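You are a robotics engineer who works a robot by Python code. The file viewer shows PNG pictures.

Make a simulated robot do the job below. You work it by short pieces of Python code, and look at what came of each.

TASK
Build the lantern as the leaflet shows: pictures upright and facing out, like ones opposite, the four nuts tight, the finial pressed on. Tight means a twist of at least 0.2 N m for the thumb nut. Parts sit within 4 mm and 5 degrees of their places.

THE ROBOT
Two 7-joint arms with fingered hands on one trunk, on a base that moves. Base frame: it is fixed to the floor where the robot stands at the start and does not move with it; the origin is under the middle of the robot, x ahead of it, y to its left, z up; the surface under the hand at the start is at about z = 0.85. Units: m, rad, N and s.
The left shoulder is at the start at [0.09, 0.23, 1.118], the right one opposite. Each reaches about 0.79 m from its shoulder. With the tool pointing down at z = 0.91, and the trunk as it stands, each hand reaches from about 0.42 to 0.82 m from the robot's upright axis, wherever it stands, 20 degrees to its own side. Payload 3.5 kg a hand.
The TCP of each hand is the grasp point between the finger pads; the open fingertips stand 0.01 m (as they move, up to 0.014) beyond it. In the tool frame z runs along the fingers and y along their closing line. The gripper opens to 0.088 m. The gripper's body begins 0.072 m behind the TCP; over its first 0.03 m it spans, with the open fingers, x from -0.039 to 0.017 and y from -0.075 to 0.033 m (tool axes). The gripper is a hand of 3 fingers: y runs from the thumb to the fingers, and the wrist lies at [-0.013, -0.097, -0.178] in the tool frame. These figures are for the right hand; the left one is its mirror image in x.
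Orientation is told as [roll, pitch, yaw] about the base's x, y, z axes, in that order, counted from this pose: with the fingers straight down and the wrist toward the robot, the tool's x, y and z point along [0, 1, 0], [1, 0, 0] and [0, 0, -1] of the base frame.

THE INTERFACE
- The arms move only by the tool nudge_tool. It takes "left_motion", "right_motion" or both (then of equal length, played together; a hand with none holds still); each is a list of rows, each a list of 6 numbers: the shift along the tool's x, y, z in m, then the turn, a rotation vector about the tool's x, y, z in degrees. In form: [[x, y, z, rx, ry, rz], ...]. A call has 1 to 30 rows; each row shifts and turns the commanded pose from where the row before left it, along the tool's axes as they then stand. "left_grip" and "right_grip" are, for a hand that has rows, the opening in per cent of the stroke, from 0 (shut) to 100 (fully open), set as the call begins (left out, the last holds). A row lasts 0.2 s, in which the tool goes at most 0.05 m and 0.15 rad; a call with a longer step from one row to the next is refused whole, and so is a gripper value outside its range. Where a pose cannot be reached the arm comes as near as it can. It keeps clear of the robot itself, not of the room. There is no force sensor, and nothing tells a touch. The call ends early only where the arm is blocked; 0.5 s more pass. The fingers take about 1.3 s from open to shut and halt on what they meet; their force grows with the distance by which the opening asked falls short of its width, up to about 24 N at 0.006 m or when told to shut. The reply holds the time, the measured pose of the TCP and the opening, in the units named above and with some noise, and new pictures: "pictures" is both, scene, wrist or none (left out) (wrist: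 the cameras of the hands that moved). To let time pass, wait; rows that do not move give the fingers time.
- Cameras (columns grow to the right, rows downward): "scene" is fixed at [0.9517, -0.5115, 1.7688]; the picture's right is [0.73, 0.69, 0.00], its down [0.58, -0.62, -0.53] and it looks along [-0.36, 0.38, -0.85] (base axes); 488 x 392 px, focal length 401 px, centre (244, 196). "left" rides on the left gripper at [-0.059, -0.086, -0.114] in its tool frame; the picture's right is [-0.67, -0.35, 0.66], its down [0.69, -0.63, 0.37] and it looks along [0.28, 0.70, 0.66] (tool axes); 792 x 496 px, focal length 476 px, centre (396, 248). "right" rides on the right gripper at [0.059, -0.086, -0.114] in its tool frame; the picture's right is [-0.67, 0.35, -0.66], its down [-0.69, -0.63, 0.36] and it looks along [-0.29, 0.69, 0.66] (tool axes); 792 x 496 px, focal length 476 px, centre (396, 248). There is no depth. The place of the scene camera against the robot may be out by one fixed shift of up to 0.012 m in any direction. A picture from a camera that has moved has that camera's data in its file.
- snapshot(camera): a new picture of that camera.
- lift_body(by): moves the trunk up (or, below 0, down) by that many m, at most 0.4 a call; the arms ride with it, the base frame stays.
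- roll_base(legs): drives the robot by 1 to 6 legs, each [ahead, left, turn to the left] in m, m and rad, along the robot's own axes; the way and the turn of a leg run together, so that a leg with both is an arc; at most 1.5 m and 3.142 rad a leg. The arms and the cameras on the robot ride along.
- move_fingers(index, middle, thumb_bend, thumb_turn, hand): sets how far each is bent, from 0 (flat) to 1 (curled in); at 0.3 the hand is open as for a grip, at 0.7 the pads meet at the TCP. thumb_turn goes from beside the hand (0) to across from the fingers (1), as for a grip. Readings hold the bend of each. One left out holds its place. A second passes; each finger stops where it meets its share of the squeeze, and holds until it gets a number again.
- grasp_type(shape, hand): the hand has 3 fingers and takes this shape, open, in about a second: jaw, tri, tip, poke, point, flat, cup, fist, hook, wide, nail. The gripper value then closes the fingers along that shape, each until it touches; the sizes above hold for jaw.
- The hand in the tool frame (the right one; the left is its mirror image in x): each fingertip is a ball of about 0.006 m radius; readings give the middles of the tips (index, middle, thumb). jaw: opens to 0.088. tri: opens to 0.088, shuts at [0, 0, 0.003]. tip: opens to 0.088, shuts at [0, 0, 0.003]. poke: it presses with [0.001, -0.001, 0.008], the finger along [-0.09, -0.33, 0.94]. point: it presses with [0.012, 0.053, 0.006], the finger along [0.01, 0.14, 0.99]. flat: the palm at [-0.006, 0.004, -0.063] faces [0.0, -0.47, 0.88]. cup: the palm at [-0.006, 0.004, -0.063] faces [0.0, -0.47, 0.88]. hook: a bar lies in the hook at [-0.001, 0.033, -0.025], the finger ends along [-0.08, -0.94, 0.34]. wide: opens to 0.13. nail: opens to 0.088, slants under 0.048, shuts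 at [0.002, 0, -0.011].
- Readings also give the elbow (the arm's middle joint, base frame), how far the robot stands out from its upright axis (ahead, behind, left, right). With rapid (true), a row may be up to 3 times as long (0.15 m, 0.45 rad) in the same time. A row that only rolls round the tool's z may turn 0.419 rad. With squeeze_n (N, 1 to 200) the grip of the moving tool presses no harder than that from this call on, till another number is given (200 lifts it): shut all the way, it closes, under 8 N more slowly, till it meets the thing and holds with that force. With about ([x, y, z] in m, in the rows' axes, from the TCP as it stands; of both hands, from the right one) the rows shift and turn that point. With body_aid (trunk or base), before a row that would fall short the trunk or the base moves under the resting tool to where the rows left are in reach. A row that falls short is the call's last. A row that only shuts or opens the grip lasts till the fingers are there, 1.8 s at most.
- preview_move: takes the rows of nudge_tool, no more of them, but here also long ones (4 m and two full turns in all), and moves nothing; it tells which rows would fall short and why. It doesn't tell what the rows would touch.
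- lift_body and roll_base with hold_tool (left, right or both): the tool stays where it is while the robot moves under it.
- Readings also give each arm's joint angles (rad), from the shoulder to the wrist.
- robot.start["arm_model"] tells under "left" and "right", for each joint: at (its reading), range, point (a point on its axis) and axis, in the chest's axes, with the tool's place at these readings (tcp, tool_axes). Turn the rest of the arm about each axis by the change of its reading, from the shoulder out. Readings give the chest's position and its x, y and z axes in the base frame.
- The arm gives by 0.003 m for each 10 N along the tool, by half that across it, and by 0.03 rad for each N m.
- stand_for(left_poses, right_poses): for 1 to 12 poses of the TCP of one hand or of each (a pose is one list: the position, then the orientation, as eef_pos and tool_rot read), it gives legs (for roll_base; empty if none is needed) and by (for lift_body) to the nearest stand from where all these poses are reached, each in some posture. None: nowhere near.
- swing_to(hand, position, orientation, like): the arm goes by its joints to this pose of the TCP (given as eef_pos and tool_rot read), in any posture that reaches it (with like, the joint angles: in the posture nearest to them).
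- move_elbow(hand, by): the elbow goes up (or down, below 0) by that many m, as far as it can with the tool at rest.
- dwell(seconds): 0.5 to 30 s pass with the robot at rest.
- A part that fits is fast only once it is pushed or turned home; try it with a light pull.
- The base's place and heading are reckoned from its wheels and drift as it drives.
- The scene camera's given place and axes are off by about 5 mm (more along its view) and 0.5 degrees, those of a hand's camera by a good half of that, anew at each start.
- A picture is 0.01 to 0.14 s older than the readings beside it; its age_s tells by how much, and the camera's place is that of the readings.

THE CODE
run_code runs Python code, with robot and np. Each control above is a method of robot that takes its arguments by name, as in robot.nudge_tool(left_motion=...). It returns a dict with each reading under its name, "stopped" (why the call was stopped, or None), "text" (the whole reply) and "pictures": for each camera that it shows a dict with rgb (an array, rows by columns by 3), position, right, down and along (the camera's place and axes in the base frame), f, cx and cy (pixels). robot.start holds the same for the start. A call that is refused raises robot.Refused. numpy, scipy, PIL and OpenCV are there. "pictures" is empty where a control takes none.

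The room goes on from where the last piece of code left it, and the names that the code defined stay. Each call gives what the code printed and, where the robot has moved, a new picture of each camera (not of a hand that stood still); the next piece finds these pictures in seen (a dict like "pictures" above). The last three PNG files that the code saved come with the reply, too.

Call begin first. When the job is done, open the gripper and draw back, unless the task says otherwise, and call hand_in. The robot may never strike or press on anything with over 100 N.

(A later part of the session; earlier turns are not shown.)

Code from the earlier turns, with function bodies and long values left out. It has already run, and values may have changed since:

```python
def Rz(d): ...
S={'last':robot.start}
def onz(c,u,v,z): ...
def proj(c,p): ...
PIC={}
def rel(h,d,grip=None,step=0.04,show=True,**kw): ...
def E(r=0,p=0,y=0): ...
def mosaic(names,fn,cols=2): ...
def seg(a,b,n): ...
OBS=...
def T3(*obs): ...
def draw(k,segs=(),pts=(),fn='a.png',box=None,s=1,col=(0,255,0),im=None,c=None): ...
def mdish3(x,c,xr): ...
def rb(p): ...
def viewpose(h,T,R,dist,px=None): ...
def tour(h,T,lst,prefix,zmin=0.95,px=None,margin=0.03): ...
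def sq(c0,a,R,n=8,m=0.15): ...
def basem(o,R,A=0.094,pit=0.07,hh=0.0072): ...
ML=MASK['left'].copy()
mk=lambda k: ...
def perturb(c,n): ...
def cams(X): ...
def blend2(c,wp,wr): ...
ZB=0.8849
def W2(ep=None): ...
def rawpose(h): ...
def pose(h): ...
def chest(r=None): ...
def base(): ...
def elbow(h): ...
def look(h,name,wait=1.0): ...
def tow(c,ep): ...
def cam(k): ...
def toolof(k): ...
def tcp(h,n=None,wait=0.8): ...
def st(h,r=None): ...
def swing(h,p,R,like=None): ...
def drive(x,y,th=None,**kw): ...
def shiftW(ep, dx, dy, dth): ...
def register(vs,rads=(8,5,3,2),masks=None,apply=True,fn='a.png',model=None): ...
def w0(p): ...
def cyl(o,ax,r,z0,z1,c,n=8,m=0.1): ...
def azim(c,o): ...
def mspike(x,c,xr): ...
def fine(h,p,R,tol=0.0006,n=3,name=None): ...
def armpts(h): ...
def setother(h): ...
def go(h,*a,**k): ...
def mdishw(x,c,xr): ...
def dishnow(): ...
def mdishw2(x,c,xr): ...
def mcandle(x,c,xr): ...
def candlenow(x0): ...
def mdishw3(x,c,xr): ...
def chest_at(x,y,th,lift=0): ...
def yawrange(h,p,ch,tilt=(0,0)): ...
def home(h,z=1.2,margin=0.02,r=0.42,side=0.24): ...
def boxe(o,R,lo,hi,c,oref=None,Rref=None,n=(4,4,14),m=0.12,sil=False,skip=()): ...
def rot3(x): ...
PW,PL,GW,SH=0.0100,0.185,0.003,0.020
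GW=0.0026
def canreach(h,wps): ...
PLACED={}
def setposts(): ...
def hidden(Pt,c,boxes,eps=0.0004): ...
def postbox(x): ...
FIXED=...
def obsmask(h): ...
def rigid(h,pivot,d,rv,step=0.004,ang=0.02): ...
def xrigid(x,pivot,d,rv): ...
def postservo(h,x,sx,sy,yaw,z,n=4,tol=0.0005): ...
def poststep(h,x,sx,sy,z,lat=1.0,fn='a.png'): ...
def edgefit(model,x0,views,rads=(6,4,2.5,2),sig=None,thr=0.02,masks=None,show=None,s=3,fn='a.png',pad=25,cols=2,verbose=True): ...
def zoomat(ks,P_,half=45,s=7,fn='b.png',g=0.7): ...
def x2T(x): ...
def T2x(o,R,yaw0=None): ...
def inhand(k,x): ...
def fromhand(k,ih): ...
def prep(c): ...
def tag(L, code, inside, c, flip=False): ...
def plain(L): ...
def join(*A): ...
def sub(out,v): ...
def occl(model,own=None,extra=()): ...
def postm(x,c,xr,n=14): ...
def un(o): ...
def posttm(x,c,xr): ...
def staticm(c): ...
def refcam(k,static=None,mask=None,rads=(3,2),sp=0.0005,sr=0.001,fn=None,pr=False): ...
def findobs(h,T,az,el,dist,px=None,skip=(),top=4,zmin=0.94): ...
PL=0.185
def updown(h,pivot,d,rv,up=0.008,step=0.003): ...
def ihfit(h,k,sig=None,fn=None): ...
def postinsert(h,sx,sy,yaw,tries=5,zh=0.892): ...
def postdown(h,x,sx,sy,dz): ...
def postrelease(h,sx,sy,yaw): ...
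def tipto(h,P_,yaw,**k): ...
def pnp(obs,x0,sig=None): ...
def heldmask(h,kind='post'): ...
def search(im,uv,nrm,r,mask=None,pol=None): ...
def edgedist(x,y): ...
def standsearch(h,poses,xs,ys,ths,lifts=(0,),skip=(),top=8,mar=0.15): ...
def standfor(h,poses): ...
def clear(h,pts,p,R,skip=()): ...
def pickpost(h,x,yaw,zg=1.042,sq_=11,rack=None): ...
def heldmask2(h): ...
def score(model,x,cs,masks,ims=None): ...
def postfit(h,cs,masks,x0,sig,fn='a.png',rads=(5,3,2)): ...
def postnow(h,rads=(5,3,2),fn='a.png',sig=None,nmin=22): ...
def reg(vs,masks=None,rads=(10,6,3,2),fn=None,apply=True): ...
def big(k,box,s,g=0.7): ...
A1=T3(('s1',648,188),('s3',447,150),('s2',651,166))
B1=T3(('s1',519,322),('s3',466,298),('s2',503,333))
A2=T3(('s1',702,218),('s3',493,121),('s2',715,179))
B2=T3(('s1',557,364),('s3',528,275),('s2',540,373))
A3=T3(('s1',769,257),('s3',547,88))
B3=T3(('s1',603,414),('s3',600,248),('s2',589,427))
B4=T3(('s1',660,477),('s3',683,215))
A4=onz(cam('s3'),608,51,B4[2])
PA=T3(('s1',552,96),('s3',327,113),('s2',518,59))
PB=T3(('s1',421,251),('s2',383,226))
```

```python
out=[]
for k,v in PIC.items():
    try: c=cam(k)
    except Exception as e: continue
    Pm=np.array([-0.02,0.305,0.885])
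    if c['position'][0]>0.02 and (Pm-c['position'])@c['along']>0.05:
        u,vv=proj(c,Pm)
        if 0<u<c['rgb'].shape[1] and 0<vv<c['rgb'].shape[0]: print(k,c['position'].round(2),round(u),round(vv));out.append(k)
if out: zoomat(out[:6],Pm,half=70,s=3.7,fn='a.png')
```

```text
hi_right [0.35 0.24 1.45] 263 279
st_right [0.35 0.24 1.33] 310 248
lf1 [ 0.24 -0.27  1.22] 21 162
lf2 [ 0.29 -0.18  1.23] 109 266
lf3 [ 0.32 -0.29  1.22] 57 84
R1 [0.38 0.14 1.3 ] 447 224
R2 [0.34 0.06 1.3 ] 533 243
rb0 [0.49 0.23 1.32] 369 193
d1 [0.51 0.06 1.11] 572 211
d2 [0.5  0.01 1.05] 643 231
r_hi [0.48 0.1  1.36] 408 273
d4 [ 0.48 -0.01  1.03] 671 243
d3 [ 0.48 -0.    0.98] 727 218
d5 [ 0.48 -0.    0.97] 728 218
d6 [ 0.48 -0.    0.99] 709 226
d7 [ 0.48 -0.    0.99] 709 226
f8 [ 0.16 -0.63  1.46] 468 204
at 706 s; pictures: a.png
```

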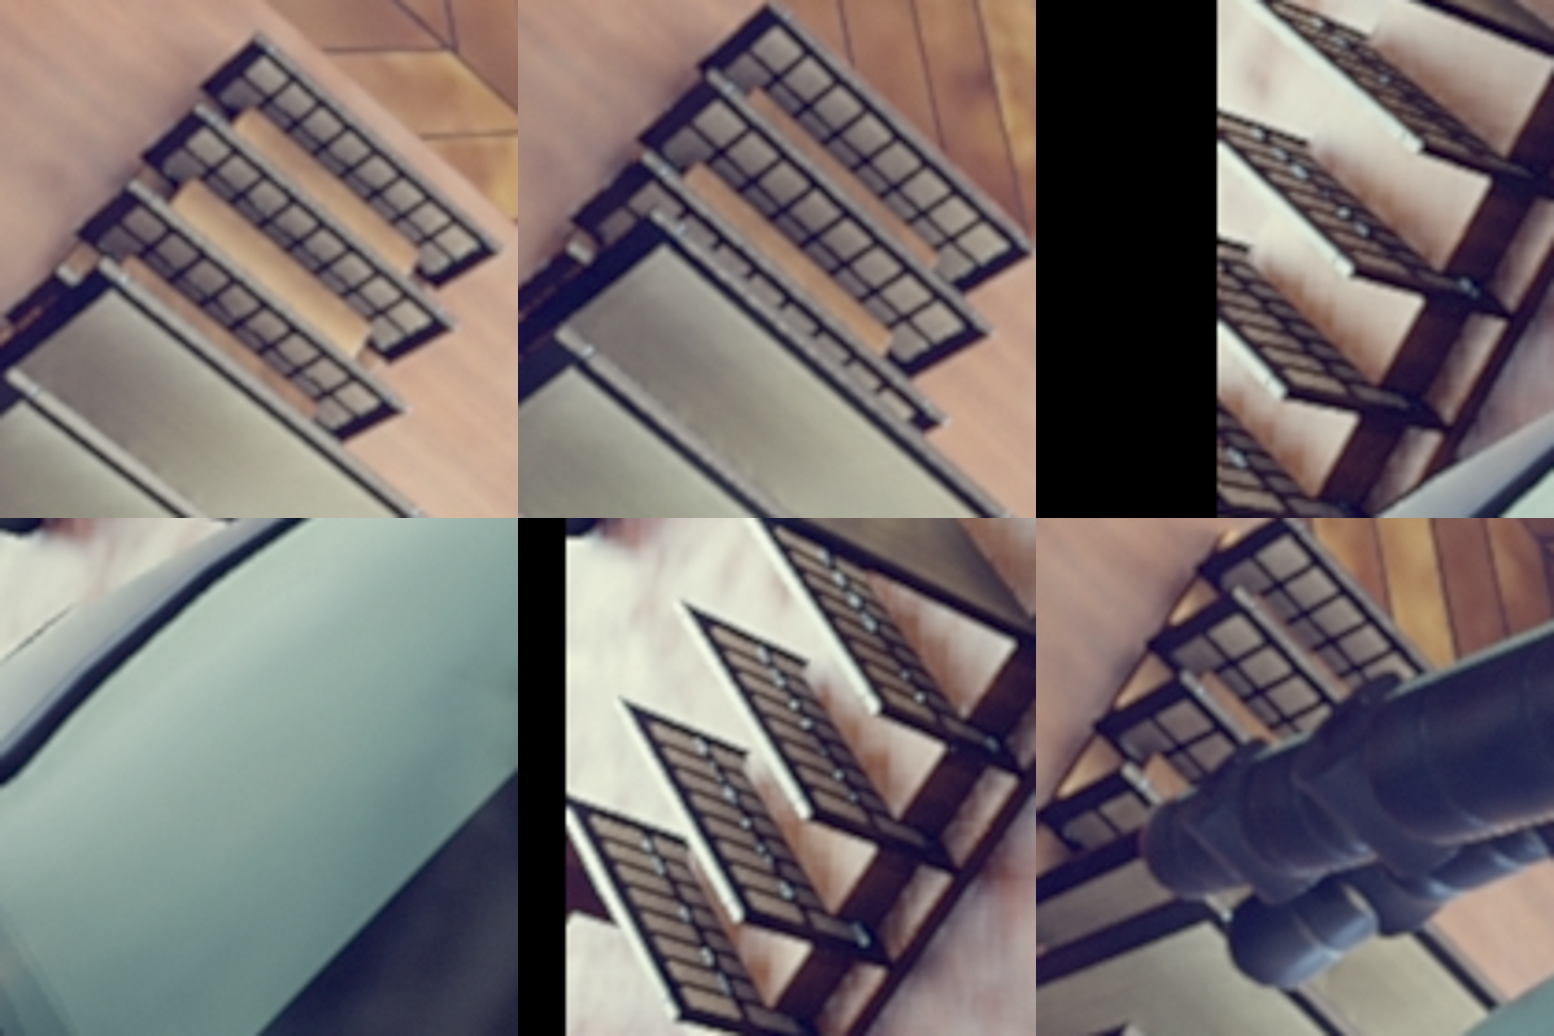

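```python
DIM={'s':[0.002,0.064,0.05],'p':[0.002,0.064,0.138]}
def plbox(x,kind,D=None):
    T,Wd,H=D if D is not None else DIM[kind];return (x[:3],rot3(x[3:6]),[-T,-Wd,-H],[T,Wd,0])
def platesil(x,c,xr,D,n=(0,14,8)):
    T,Wd,H=D;o=x[:3];R=rot3(x[3:6]);Rr=rot3(xr[3:6])
    L=boxe(o,R,[-T,-Wd,-H],[T,Wd,0],c,xr[:3],Rr,n=n,m=0.06,sil=True)
    return tag(L,3,o-R[:,2]*H/2,c)
yw=np.radians(6.3)
XS=[np.array([*m_[:2],0.9065,0,0,yw]) for m_ in [(A1+B1)/2,(A2+B2)/2,(A3+B3)/2,(A4+B4)/2]]
d_=(XS[0][:3]-XS[2][:3])/2;d_[2]=0
XPN=[np.array([0.0805,0.3165,0.994,0,0,yw])+np.r_[d_*i,0,0,0] for i in range(4)]
RACKB=(np.array([0.0423,0.3123,0]),Rz(6.3),[-0.155,-0.048,0.85],[0.2,0.048,0.871])
def rackocc(skip=None):
    return [RACKB]+[plbox(x,'s') for i,x in enumerate(XS) if x is not None and skip!=('s',i)]+[plbox(x,'p') for i,x in enumerate(XPN) if x is not None and skip!=('p',i)]
for kind,i in [('s',0),('s',1),('s',2),('s',3),('p',0)]:
    x0=np.r_[(XS if kind=='s' else XPN)[i],DIM[kind]]
    m=occl(lambda x,c,xr:join(platesil(x,c,xr,x[6:9])),None,rackocc((kind,i)))
    x=edgefit(m,x0,['s1','s2','s3'],rads=(5,3,2,2),sig=[.005,.005,.005,.02,.03,.03,.001,.002,.003],masks=[ML]*3,fn='a.png' if kind=='p' else 'b.png' if i==1 else None,s=4)
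    print(kind,i,(x[6:]*[2000,2000,1000]).round(2),np.degrees(x[3:6]).round(2))
```

```text
fit [0.0427 0.3123 0.9025 0.0071 0.0207 0.1293 0.003  0.0634 0.0421] sd [0.21 0.12 0.23 3.53 8.74 2.95 0.22 0.13 0.9 ] n [25, 26, 31] med res 0.27
s 0 [  6.05 126.81  42.08] [0.41 1.18 7.41]
fit [-0.      0.3083  0.9073  0.0002  0.0037  0.1142  0.0017  0.0637  0.0475] sd [0.14 0.1  0.21 2.9  5.14 1.83 0.14 0.09 0.48] n [32, 29, 32] med res 0.26
s 1 [  3.38 127.45  47.52] [0.01 0.21 6.54]
fit [-0.0416  0.3033  0.9071  0.0018  0.0038  0.1138  0.0017  0.064   0.0486] sd [0.11 0.11 0.16 2.81 3.96 1.35 0.1  0.1  0.51] n [32, 20, 32] med res 0.16
s 2 [  3.41 128.02  48.63] [0.1  0.22 6.52]
fit [-0.0833  0.2988  0.9071 -0.007   0.0047  0.1112  0.0017  0.0643  0.0489] sd [0.27 1.61 0.24 6.08 3.83 1.61 0.13 1.73 1.75] n [19, 7, 30] med res 0.12
s 3 [  3.37 128.52  48.94] [-0.4   0.27  6.37]
fit [ 0.0775  0.3169  0.997   0.0026 -0.0298  0.11   -0.0008  0.0639  0.1388] sd [0.24 0.23 0.16 2.15 4.31 3.65 0.22 0.13 1.01] n [30, 22, 15] med res 0.26
p 0 [ -1.6  127.78 138.81] [ 0.15 -1.71  6.3 ]
at 706 s; pictures: b.png, a.png
```

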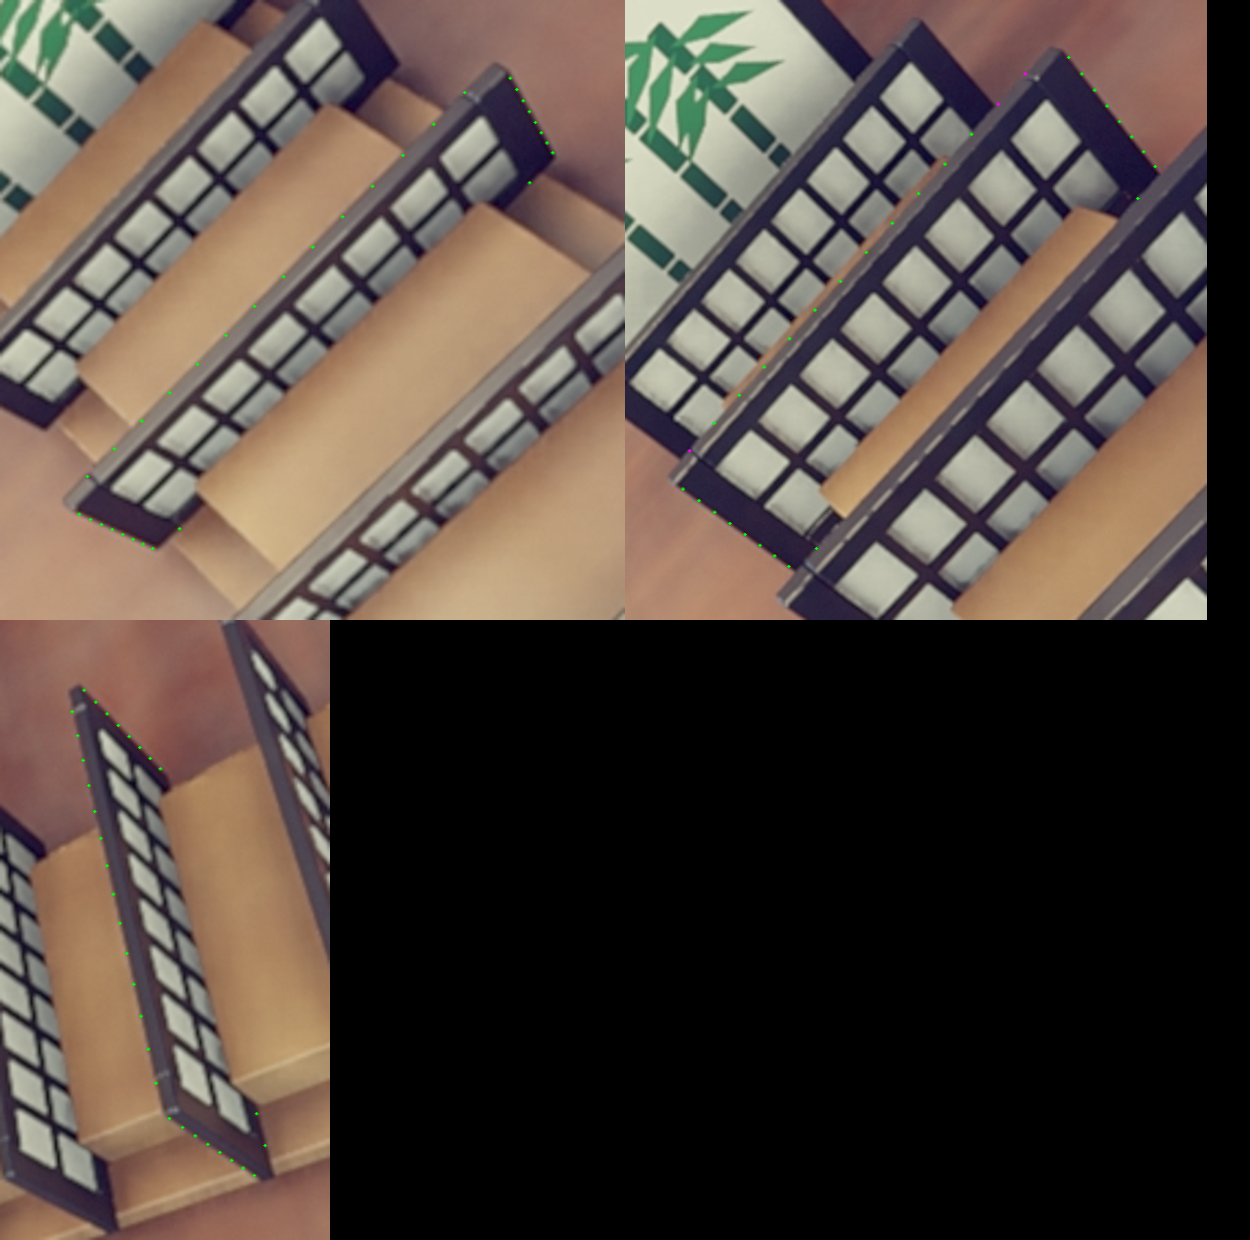

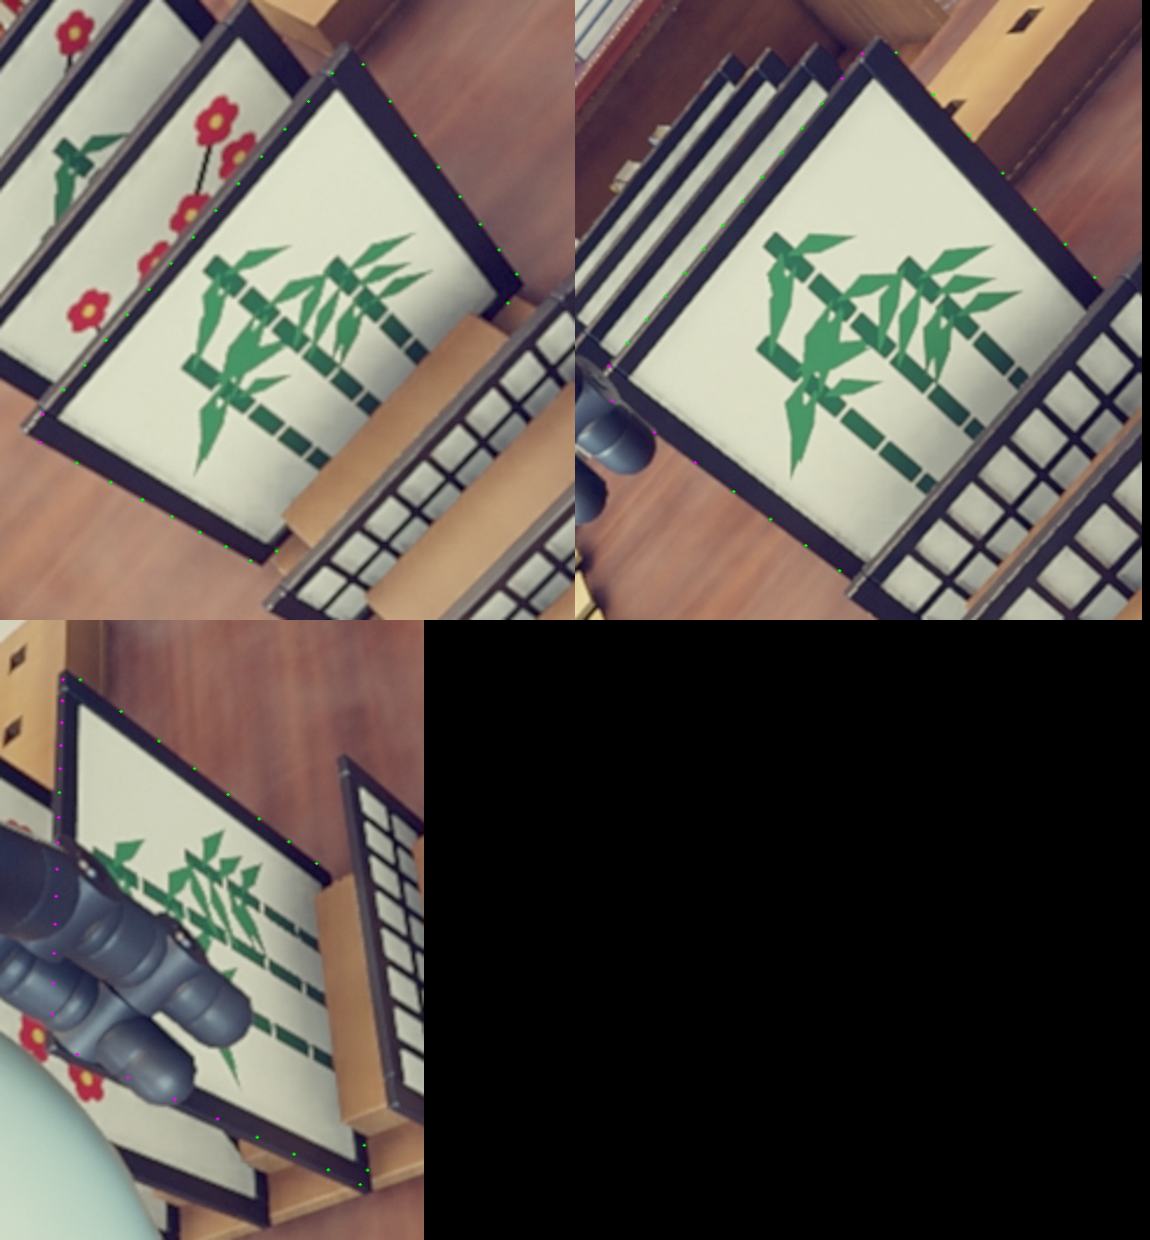

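```python
WIN={'s':[0.0555,0.008,0.042,0.001,0.0005],'p':[0.0555,0.008,0.132,0.001,0.0005]}
def platewin(x,c,xr,kind,D,Wn):
    T,Wd,H=D;wi,zt,zb,bw,tp=Wn;o=x[:3];R=rot3(x[3:6]);Rr=rot3(xr[3:6]);v=Rr.T@(c['position']-xr[:3]);s=np.sign(v[0])
    if abs(v[0])/np.linalg.norm(v+[0,0,H/2])<0.16: return None
    nc,nr=(8,2) if kind=='s' else (1,1);P_=[];T_=[];I_=[]
    ys=np.linspace(-wi,wi,nc+1);zs=np.linspace(-zt,-zb,nr+1)
    for i in range(nc):
        for j in range(nr):
            y0=ys[i]+(bw if i>0 else 0);y1=ys[i+1]-(bw if i<nc-1 else 0);z0=zs[j]-(bw if j>0 else 0);z1=zs[j+1]+(bw if j<nr-1 else 0)
            yc=(y0+y1)/2;zc=(z0+z1)/2;ycr=-0.0555+0.111*(i+0.5)/nc;zcr=-H*(j+0.5)/nr
            fr=[0.5] if kind=='s' else np.linspace(0.06,0.94,12)
            for f in fr:
                yy=y0+(y1-y0)*f;zz=z0+(z1-z0)*f
                for (py,pz,ny,nz,ry,rz) in [(y0,zz,-1,0,ycr-0.0555/nc,zcr),(y1,zz,1,0,ycr+0.0555/nc,zcr),(yy,z0,0,1,ycr,zcr+0.4*H/nr),(yy,z1,0,-1,ycr,zcr-0.4*H/nr)]:
                    wall=-(ny*(v[1]-ry)+nz*(v[2]-rz))>0
                    P_.append([s*(tp if wall else T),py,pz]);T_.append([0,abs(nz),abs(ny)]);I_.append([P_[-1][0],py-ny*0.004,pz-nz*0.004])
    P_=np.array(P_)@R.T+o;T_=np.array(T_,float)@R.T;I_=np.array(I_)@R.T+o
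    return tag([(P_,T_)],2,lambda P:I_,c)
def platem(kind,n=None):
    def m(x,c,xr):
        D=x[6:9] if len(x)>6 else DIM[kind];Wn=x[9:14] if len(x)>9 else WIN[kind]
        return join(platesil(x,c,xr,D,n or ((0,14,8) if kind=='s' else (0,14,14))),platewin(x,c,xr,kind,D,Wn))
    return m
DIM['s']=[0.0019,0.0642,0.0498];DIM['p']=[0.0019,0.0642,0.1398]
for x in XS: x[2]=0.907
for x in XPN: x[2]=0.997
for kind,i in [('s',0),('s',1),('s',2),('s',3),('p',0)]:
    x0=np.r_[(XS if kind=='s' else XPN)[i],DIM[kind],WIN[kind]]
    m=occl(platem(kind),None,rackocc((kind,i)))
    x=edgefit(m,x0,['s1','s2','s3'],rads=(3,3,2,2),sig=[.005,.005,.001,.02,.03,.03,.0002,.001,.001,.002,.002,.002,.0005,.0005],masks=[ML]*3,fn='a.png' if kind=='p' else 'b.png' if i==2 else None,s=4)
    print(kind,i,(x[6:]*1000).round(2),np.degrees(x[3:6]).round(2))
```

```text
fit [ 0.0418  0.3129  0.9074 -0.0012  0.0033  0.1123  0.0015  0.0638  0.0495  0.0559  0.0061  0.0427  0.001   0.0008] sd [0.13 0.07 0.19 2.03 4.81 1.49 0.09 0.08 0.56 0.08 0.23 0.33 0.05 0.13] n [88, 78, 89] med res 0.24
s 0 [ 1.5  63.76 49.46 55.95  6.06 42.73  0.97  0.8 ] [-0.07  0.19  6.44]
fit [ 0.0001  0.3083  0.9074 -0.0004  0.0036  0.1126  0.0015  0.0638  0.0486  0.0559  0.0063  0.0425  0.0011  0.0008] sd [0.09 0.06 0.18 1.83 3.68 1.1  0.07 0.07 0.47 0.07 0.22 0.3  0.05 0.1 ] n [90, 86, 89] med res 0.2
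s 1 [ 1.52 63.81 48.61 55.91  6.31 42.47  1.07  0.81] [-0.02  0.2   6.45]
fit [-0.0415  0.3035  0.9072 -0.0014  0.006   0.1116  0.0015  0.0641  0.0492  0.056   0.0066  0.042   0.0011  0.0009] sd [0.07 0.06 0.15 1.79 2.87 0.85 0.05 0.07 0.41 0.08 0.2  0.28 0.04 0.08] n [90, 71, 89] med res 0.18
s 2 [ 1.51 64.06 49.23 56.03  6.63 41.97  1.14  0.9 ] [-0.08  0.34  6.39]
fit [-0.0833  0.2989  0.907  -0.0033  0.0015  0.1117  0.0017  0.064   0.0495  0.0561  0.0063  0.0412  0.0012  0.001 ] sd [0.07 0.11 0.19 3.63 3.05 0.99 0.06 0.19 0.88 0.15 0.3  0.47 0.05 0.1 ] n [57, 21, 30] med res 0.16
s 3 [ 1.73 64.   49.55 56.08  6.31 41.17  1.21  0.98] [-0.19  0.09  6.4 ]
fit [ 0.0804  0.3172  0.9952  0.0037 -0.0201  0.1072  0.0014  0.0638  0.1384  0.0559  0.006   0.1319  0.001   0.0007] sd [0.18 0.1  0.14 1.16 2.05 1.87 0.12 0.07 0.59 0.08 0.17 0.77 0.5  0.21] n [71, 60, 50] med res 0.25
p 0 [  1.44  63.77 138.36  55.91   6.   131.89   1.     0.67] [ 0.21 -1.15  6.14]
at 706 s; pictures: b.png, a.png
```

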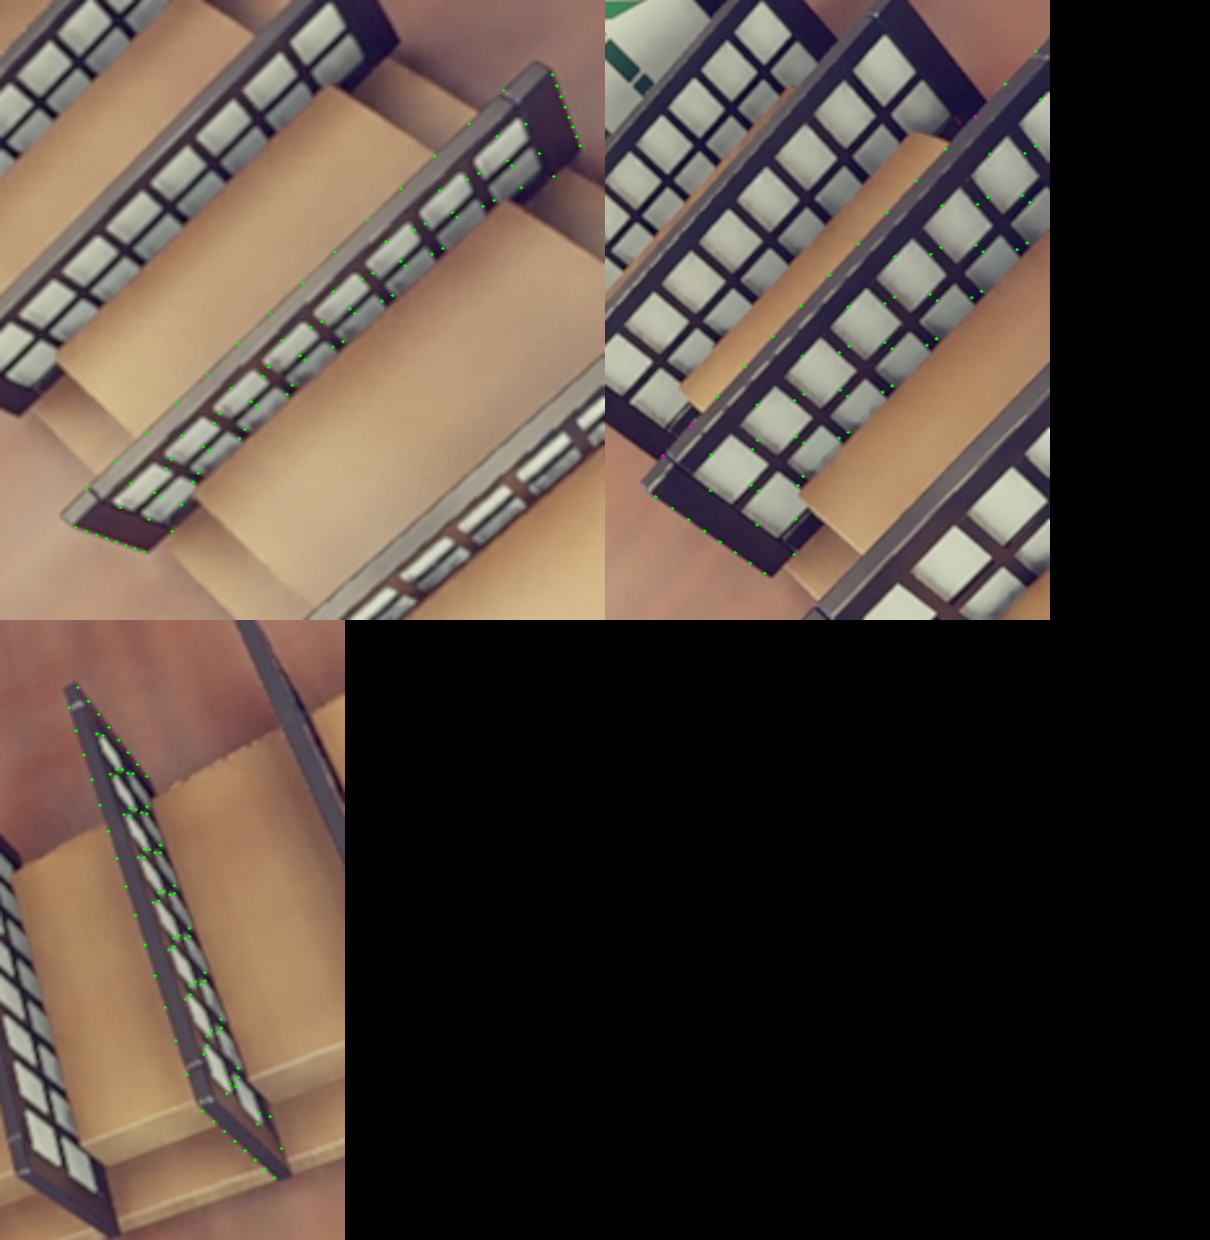

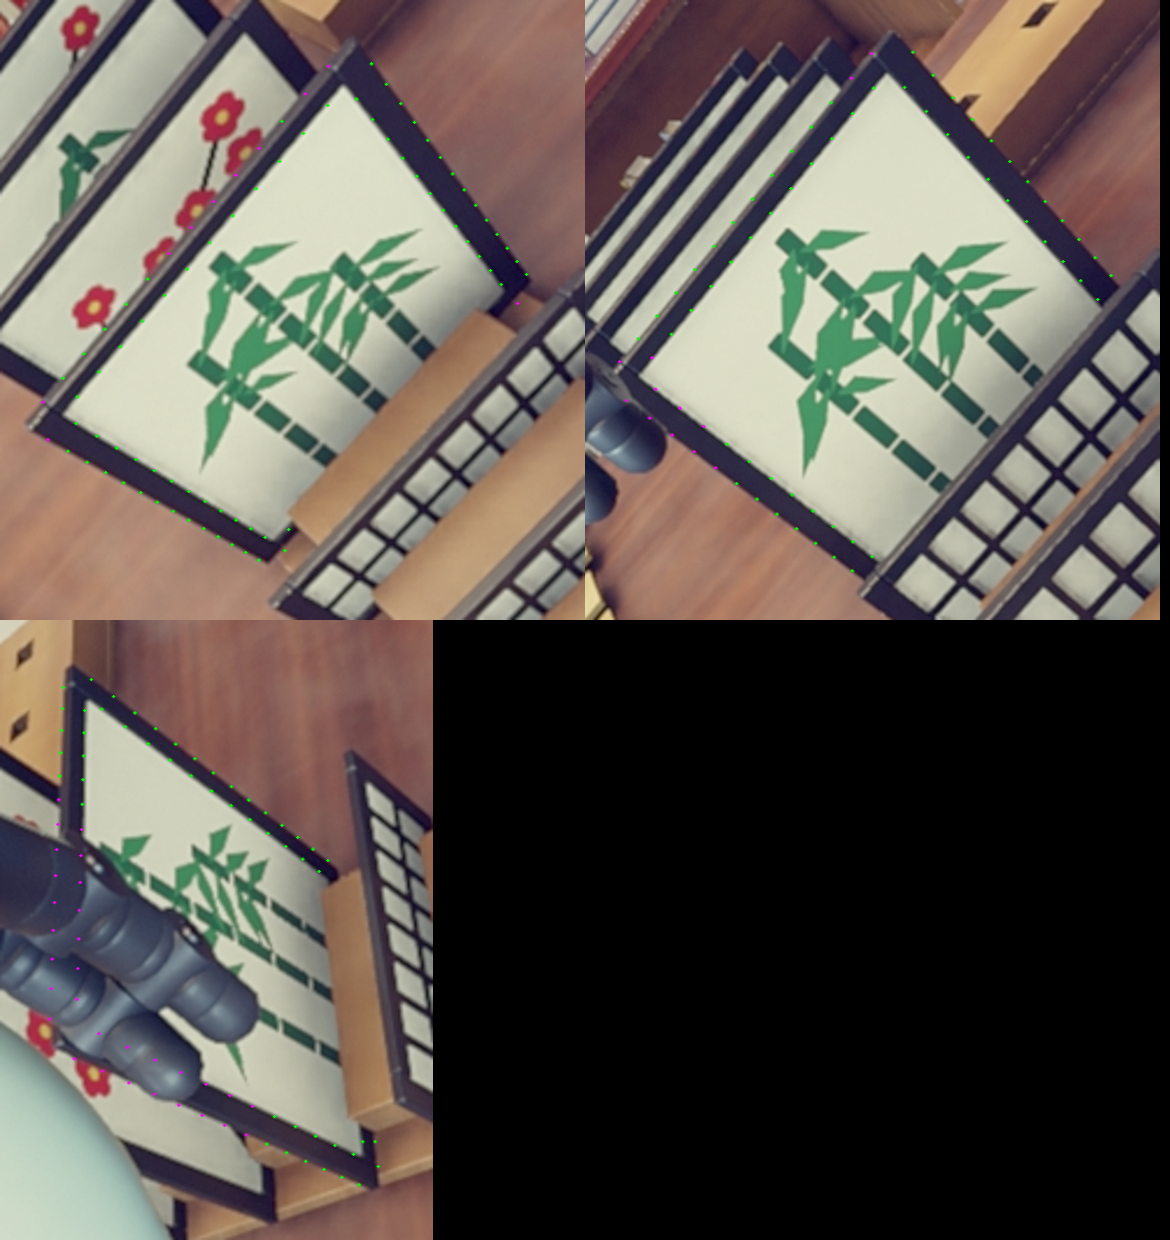

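```python
DIM['s']=[0.0016,0.064,0.0494];DIM['p']=[0.0016,0.064,0.1384]
WIN={'s':[0.056,0.0064,0.0423,0.0011,0.0009],'p':[0.056,0.0062,0.132,0.001,0.0008]}
for kind,i in [('s',0),('s',1),('s',2),('s',3),('p',0),('p',1),('p',2),('p',3)]:
    L=XS if kind=='s' else XPN
    L[i]=edgefit(occl(platem(kind),None,rackocc((kind,i))),L[i],['s1','s2','s3'],rads=(5,3,2,2),sig=[.004,.003,.002,.005,.02,.01],masks=[ML]*3,fn=None)
S['occ']=[]
ct1=refcam('t1',mask=ML,pr=True);ct3=refcam('t3',mask=ML,pr=True)
def topsegs(x,zt,gw=0.0026,gd=0.005,hs=0.02):
    R=rot3(x[3:6]);o=x[:3]-R[:,2]*PL+R[:,2]*(zt-ZB)
    pl=[(PW,PW),(gw,PW),(gw,PW-gd),(-gw,PW-gd),(-gw,PW),(-PW,PW),(-PW,gw),(-PW+gd,gw),(-PW+gd,-gw),(-PW,-gw),(-PW,-PW),(PW,-PW)]
    pl=[o+R@[a,b,0] for a,b in pl];sg=[(pl[i],pl[(i+1)%12]) for i in range(12)]
    for z in (0,hs):
        cc=[o+R@[0.004*np.cos(a),0.004*np.sin(a),z] for a in np.linspace(0,2*np.pi,17)];sg+=[(cc[i],cc[i+1]) for i in range(16)]
    return sg
out=[]
for c,key in [(ct1,(-0.07,0.07)),(ct3,(-0.07,0.07)),(ct1,(-0.07,-0.07)),(ct3,(0.07,0.07))]:
    x=PLACED[key];u,v=proj(c,x[:3]+[0,0,0.008]);hf=50 if key==(-0.07,0.07) else 35
    im=draw(None,segs=topsegs(x,1.0745),fn=None,box=[u-hf,v-hf,u+hf,v+hf],s=350/hf,c=c);out.append(im)
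mosaic(out,'a.png',2);print(PLACED)
```

```text
fit [0.0419 0.3129 0.9074 0.0002 0.0044 0.1139] sd [0.1  0.06 0.1  1.9  3.26 1.3 ] n [88, 78, 89] med res 0.3
fit [0.0002 0.3082 0.9073 0.0004 0.003  0.1136] sd [0.07 0.06 0.09 1.71 2.44 0.98] n [90, 82, 89] med res 0.23
fit [-0.0416  0.3035  0.9072 -0.0009  0.0017  0.1114] sd [0.06 0.05 0.08 1.64 1.85 0.79] n [90, 71, 88] med res 0.19
fit [-0.0833  0.2989  0.9071 -0.004   0.0048  0.1111] sd [0.06 0.09 0.16 2.99 2.08 0.88] n [57, 21, 30] med res 0.18
fit [ 0.0807  0.3172  0.9952  0.0028 -0.0205  0.1083] sd [0.16 0.1  0.1  1.13 1.83 1.75] n [72, 60, 50] med res 0.27
fit [ 0.1233  0.3219  0.995  -0.0019 -0.014   0.1032] sd [0.23 0.18 0.13 2.5  3.06 4.04] n [32, 24, 15] med res 0.21
fit [ 0.1656  0.3266  0.995  -0.001   0.003   0.1114] sd [ 0.32  0.17  0.17  3.38 16.92  6.29] n [34, 24, 0] med res 0.23
fit [0.2075 0.3312 0.9954 0.0002 0.0019 0.1112] sd [ 0.41  0.19  0.19  3.53 18.19  7.17] n [27, 16, 0] med res 0.11
refcam [ 0.1 -0.2  0.2  0.3 -1.2 -0.5] res 0.18 [128]
refcam [-0.9  0.9  0.2 -0.9  0.8  0.3] res 0.24 [226]
{(0.07, -0.07): array([ 0.0701, -0.0703,  1.0705,  0.0055,  0.0017,  0.0215]), (0.07, 0.07): array([ 0.0701,  0.0682,  1.0697,  0.0101, -0.003 ,  1.5312]), (-0.07, -0.07): array([-0.0697, -0.07  ,  1.0705,  0.0014,  0.0016, -1.6054]), (-0.07, 0.07): array([-0.0694,  0.0698,  1.0709,  0.0027,  0.0027,  3.1406])}
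at 706 s; pictures: a.png
```

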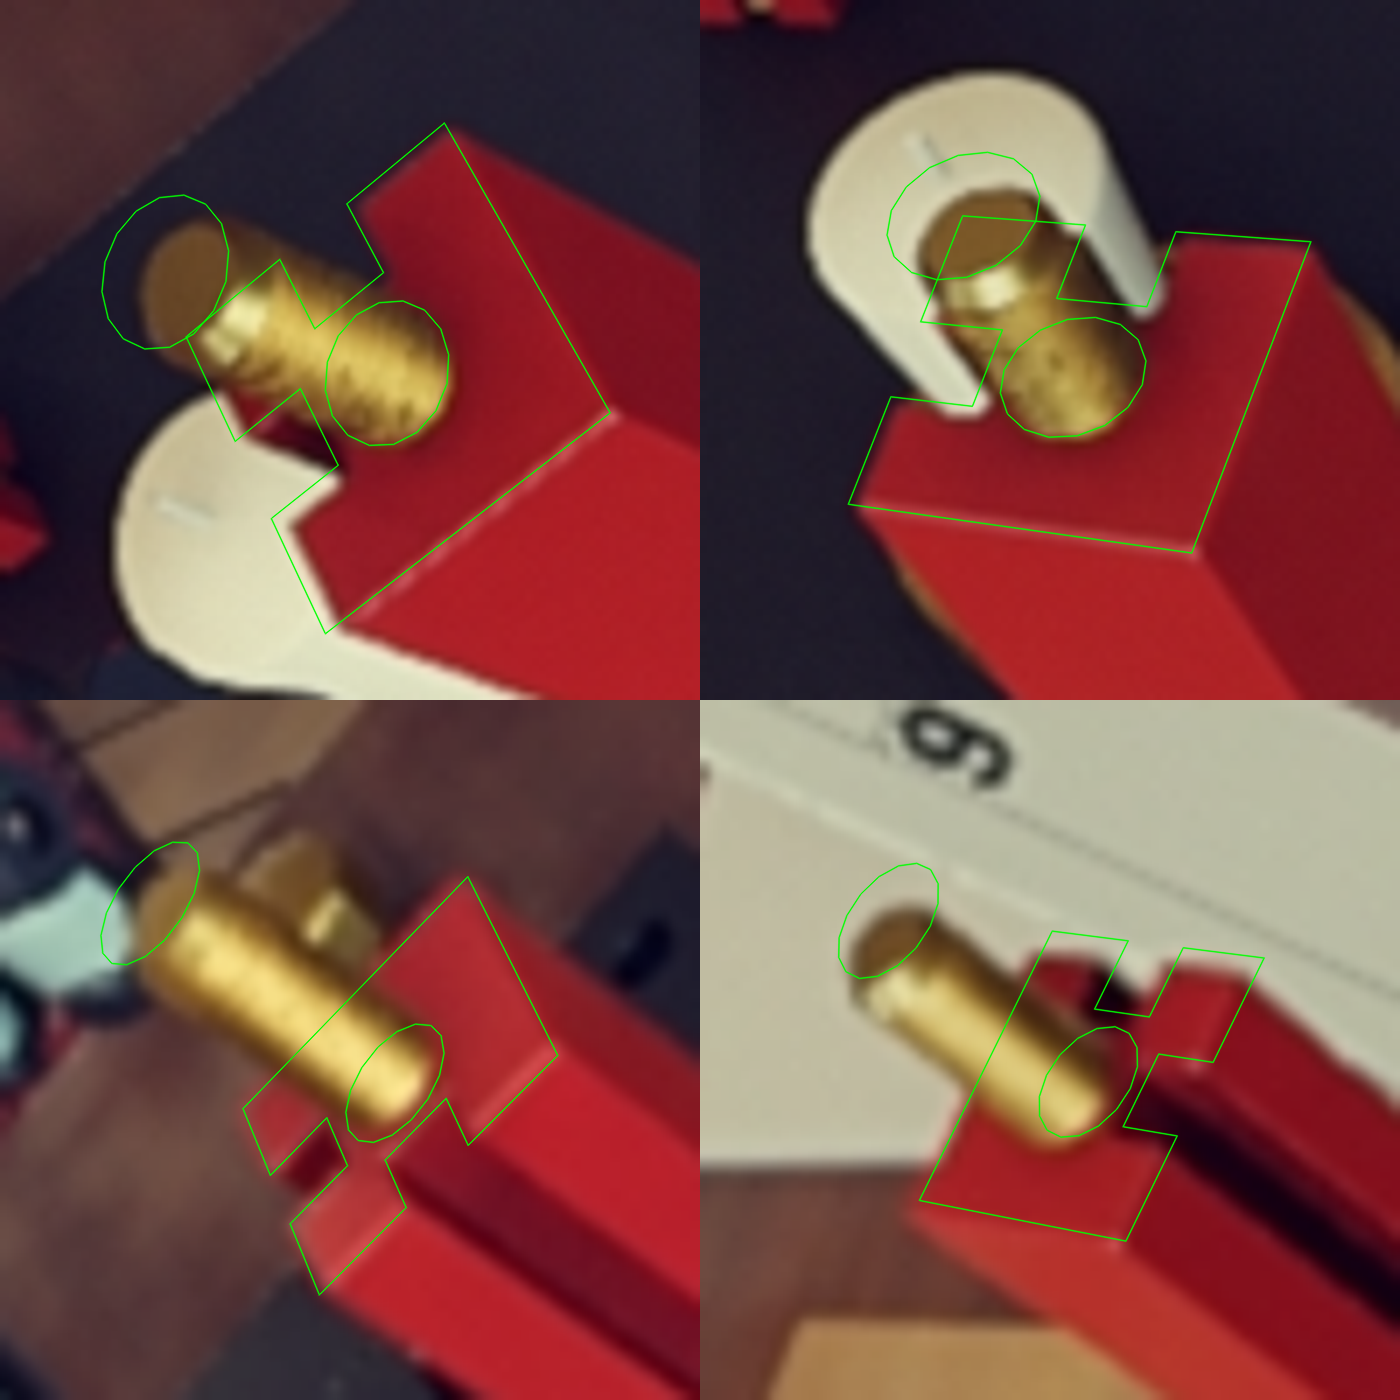

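```python
print(FIXED)
PL=0.189;ZT=ZB+PL
PYAW={(0.07,-0.07):0,(0.07,0.07):90,(-0.07,-0.07):-90,(-0.07,0.07):180};KEYS=list(PYAW)
PP={k:np.zeros(3) for k in KEYS}
def ppose(k,p): return np.array([k[0]+p[0],k[1]+p[1],ZT,-p[1]/0.2,p[0]/0.2,np.radians(PYAW[k])+p[2]])
for k in KEYS: PLACED[k]=ppose(k,PP[k])
def setrack():
    f=lambda L,H:np.vstack([seg(x[:3]+rot3(x[3:6])@[0,-0.064,-z],x[:3]+rot3(x[3:6])@[0,0.064,-z],10) for x in L if x is not None for z in H]+[np.array([[9,9,9.]])])
    OBS['strips']=f(XS,(0,0.03));OBS['panels']=f(XPN,(0,0.04,0.08,0.12))
setrack()
x=XS[3];R=E(0,0,np.degrees(x[5]))
go('left',x[:3]+[0,0.02,0.13],R,grip=35,show=False)
go('left',x[:3]+[0,0,0.035],R,skip=('strips',))
look('left','pp0')
xm=edgefit(occl(platem('s'),None,rackocc(('s',3))),x,['pp0'],rads=(5,3,2),sig=[.002,.002,.0005,.003,.01,.01],masks=[heldmask2('left')],fn='a.png',s=4)
```

```text
[(array([0., 0., 0.]), array([[1., 0., 0.],
       [0., 1., 0.],
       [0., 0., 1.]]), [-0.095, -0.095, 0.85], [0.095, 0.095, 0.8849]), (array([0., 0., 0.]), array([[1., 0., 0.],
       [0., 1., 0.],
       [0., 0., 1.]]), [-0.0125, -0.0125, 0.885], [0.0125, 0.0125, 0.96])]
left t 711.0 p [-0.0835  0.2992  0.9411] rpy [-0.1  0.1  6.1] w 0.0312 q [ 0.8   1.29 -0.35  2.51  1.68 -2.02  1.85] stop None
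   err mm [-0.2  0.3 -1. ] deg [-0.1  0.  -0.3] clear (0.086, 'upper', 'table')
fit [-0.0826  0.2986  0.9068 -0.0024  0.0004  0.1111] sd [0.16 0.08 0.26 2.28 3.39 2.15] n [57] med res 0.23
at 712 s; pictures: scene, left, a.png
```

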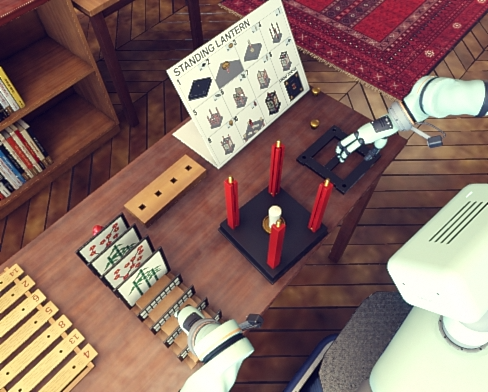

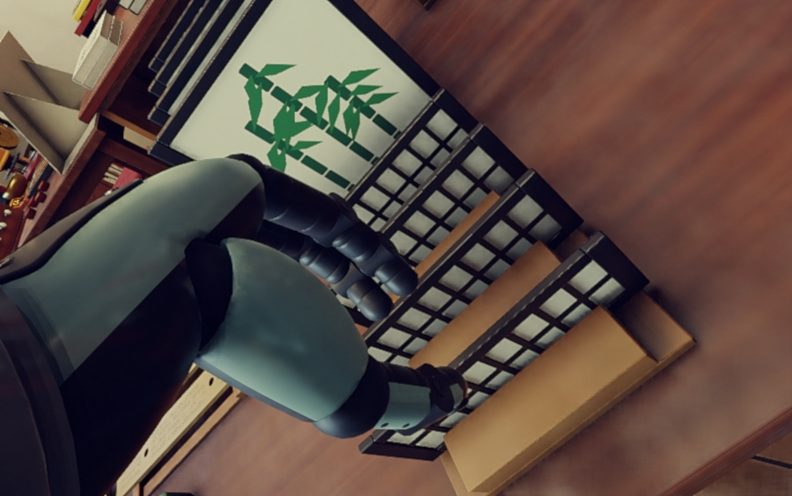

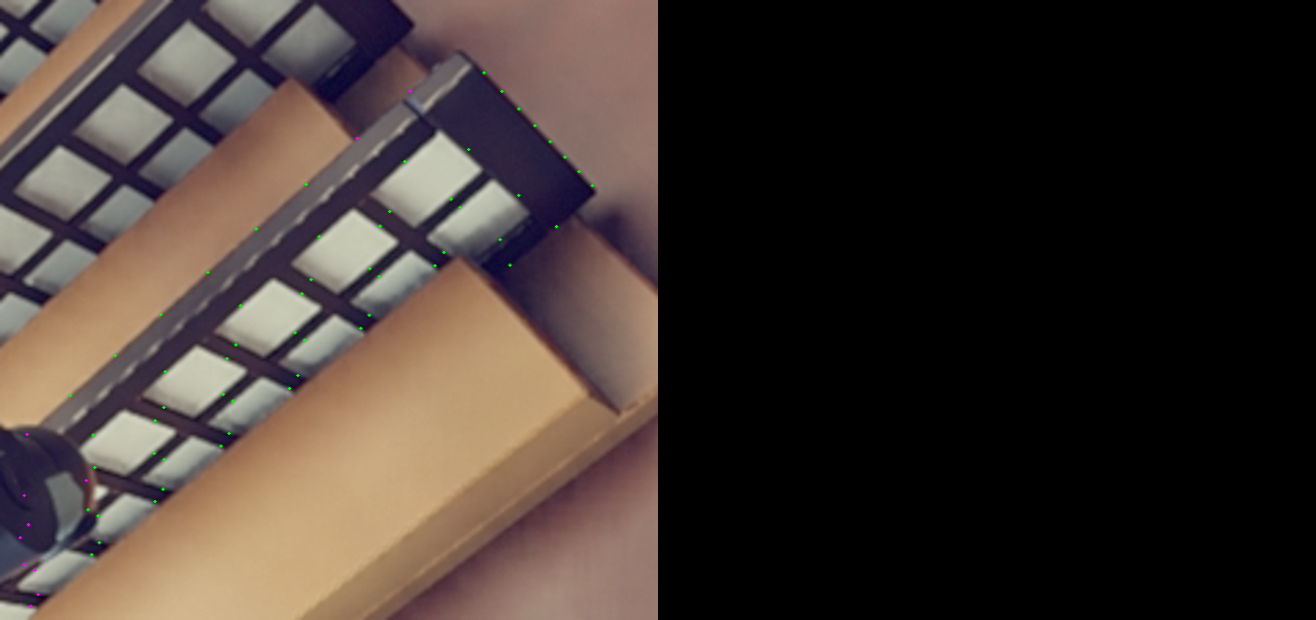

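```python
print(elbow('left'))
rel('left',[0.02,0,0.16],step=0.03)
print(elbow('left'))
OBSb=dict(OBS)
def slot(side,z,yaw): 
    c={'N':(-0.07,0),'F':(0.07,0),'L':(0,0.07),'R':(0,-0.07)}[side];return ([c[0],c[1],z],E(0,0,yaw))
for h,side,yaw in [('left','N',0),('left','L',-90),('left','F',0),('right','R',90),('right','F',0)]:
    print(h,side)
    standsearch(h,[slot(side,1.12,yaw),slot(side,1.0,yaw),slot(side,0.92,yaw)],[-0.62,-0.56,-0.5,-0.44],[-0.35,-0.2,-0.05,0.1,0.25,0.4],[7],lifts=(0,0.12,0.2),top=4,skip=('candle',))
```

```text
[-0.3105  0.5457  1.0393]
left t 713.6 p [-0.0626  0.2991  1.1018] rpy [0.  0.2 6.1] w 0.0311 q [ 1.42  1.4  -0.44  2.24  2.26 -2.22  1.91] stop None
   moved mm [ 20.2  -0.5 160.9]
[-0.2744  0.5312  1.1466]
left N
(0.54, -0.62, -0.35, 7, 0, np.float64(0.69), 0.027, array([ 1.63,  1.4 , -1.47,  1.82,  1.51, -1.02,  1.13]))
(0.54, -0.62, -0.35, 7, 0.12, np.float64(0.75), 0.027, array([ 1.31,  1.11, -1.56,  1.51,  1.24, -0.75,  1.1 ]))
(0.54, -0.62, -0.35, 7, 0.2, np.float64(0.57), 0.027, array([ 1.14,  0.91, -1.61,  1.25,  1.12, -0.57,  1.06]))
(0.54, -0.62, -0.2, 7, 0, np.float64(0.61), 0.027, array([ 1.79,  1.08, -1.54,  1.9 ,  1.42, -1.26,  1.64]))
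left L
(0.54, -0.5, -0.05, 7, 0.2, np.float64(0.42), 0.027, array([ 1.09,  0.47, -1.26,  0.94,  2.26, -1.17, -0.99]))
(0.54, -0.5, 0.1, 7, 0.12, np.float64(0.53), 0.027, array([ 1.3 ,  0.28, -1.18,  1.05,  2.05, -1.19, -0.54]))
(0.54, -0.44, -0.05, 7, 0.2, np.float64(0.47), 0.027, array([ 1.08,  0.66, -1.4 ,  1.34,  2.16, -0.94, -0.86]))
(0.54, -0.44, 0.1, 7, 0, np.float64(0.43), 0.027, array([ 1.52,  0.56, -1.06,  1.72,  1.97, -1.33,  0.08]))
left F
(0.41, -0.5, -0.35, 7, 0.2, np.float64(0.55), 0.002, array([ 1.15,  0.84, -1.6 ,  1.13,  1.24, -0.55,  0.92]))
(0.4, -0.56, -0.35, 7, 0.12, np.float64(0.71), -0.0, array([ 1.33,  0.84, -1.49,  1.01,  1.55, -0.74,  0.68]))
(0.39, -0.44, -0.35, 7, 0.2, np.float64(0.62), -0.002, array([ 1.11,  1.02, -1.61,  1.46,  0.93, -0.62,  1.28]))
(0.38, -0.56, -0.2, 7, 0.2, np.float64(0.43), -0.004, array([ 1.25,  0.39, -1.61,  0.73,  1.32, -0.67,  0.99]))
right R
(0.54, -0.56, -0.2, 7, 0, np.float64(0.46), 0.027, array([ 1.59,  0.5 , -1.05,  1.2 ,  2.05, -1.32, -0.13]))
(0.54, -0.56, -0.05, 7, 0.12, np.float64(0.43), 0.027, array([ 1.21,  0.68, -1.17,  1.16,  2.18, -1.15, -0.63]))
(0.54, -0.56, -0.05, 7, 0.2, np.float64(0.49), 0.027, array([ 1.08,  0.47, -1.21,  0.8 ,  2.23, -1.1 , -0.93]))
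(0.54, -0.5, -0.2, 7, 0, np.float64(0.5), 0.027, array([ 1.56,  0.58, -1.09,  1.52,  1.94, -1.25,  0.1 ]))
right F
(0.45, -0.62, 0.4, 7, 0.12, np.float64(0.51), 0.009, array([ 1.21,  1.07, -1.48,  0.81,  1.9 , -0.66,  0.29]))
(0.44, -0.44, 0.4, 7, 0.2, np.float64(0.42), 0.007, array([ 0.97,  1.42, -1.69,  1.61,  0.68, -0.42,  1.5 ]))
(np.float64(0.43), -0.56, 0.4, 7, 0.2, np.float64(0.38), 0.01, array([ 1.05,  1.07, -1.64,  0.96,  1.68, -0.38,  0.47]))
(0.42, -0.56, 0.4, 7, 0.12, np.float64(0.54), 0.004, array([ 1.24,  1.31, -1.63,  1.26,  1.59, -0.54,  0.68]))
at 714 s; pictures: scene, left
```

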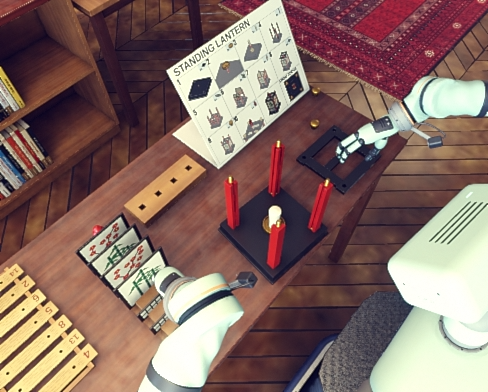

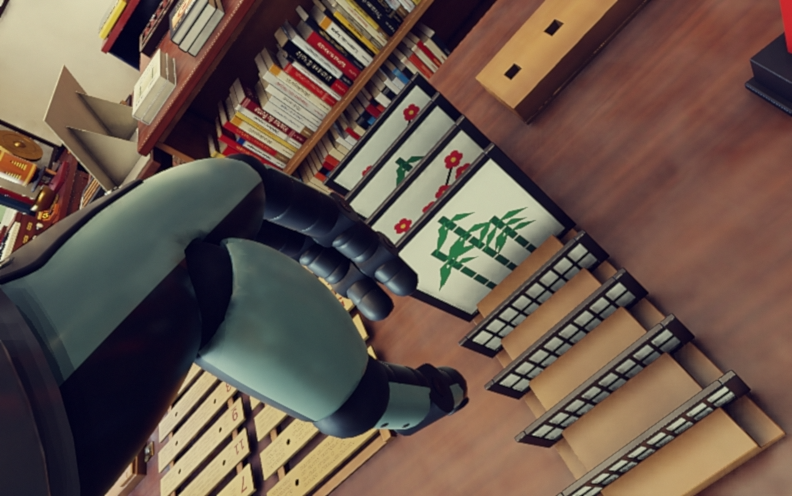

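```python
go('left',[-0.02,0.31,1.18],E(0,0,7),show=False)
p,R=pose('right');go('right',[-0.03,-0.22,1.17],E(0,-8,50),show=False)
drive(-0.56,0.0,7)
R=E(0,0,-35);p=viewpose('left',[0,0,0.93],R,0.40,(640,200));print(p)
go('left',[p[0],p[1],max(p[2],1.17)],R)
S['occ']=[];look('left','r1');reg(['r1'],fn='b.png');print(base());look('right','r2',0)
```

```text
base [-0.5587 -0.0055] 7.3 [0.535, 0.261, 0.531, 0.591] None epoch 6
[-0.0383  0.1538  1.1568]
left t 721.4 p [-0.0379  0.1534  1.1695] rpy [ -0.2   0.  -35. ] w 0.0311 q [ 1.67  0.74 -0.4   1.58  2.17 -2.31  1.18] stop None
   err mm [ 0.4 -0.5 -0.5] deg [-0.2  0.1  0. ] clear (0.156, 'palm', 'lantern')
fit [-0.0019  0.0012  0.0016  0.0006] sd [0.06 0.06 0.14 0.35] n [259] med res 0.21
[-0.5569 -0.0063  0.1275]
at 722 s; pictures: scene, right, left, b.png
```

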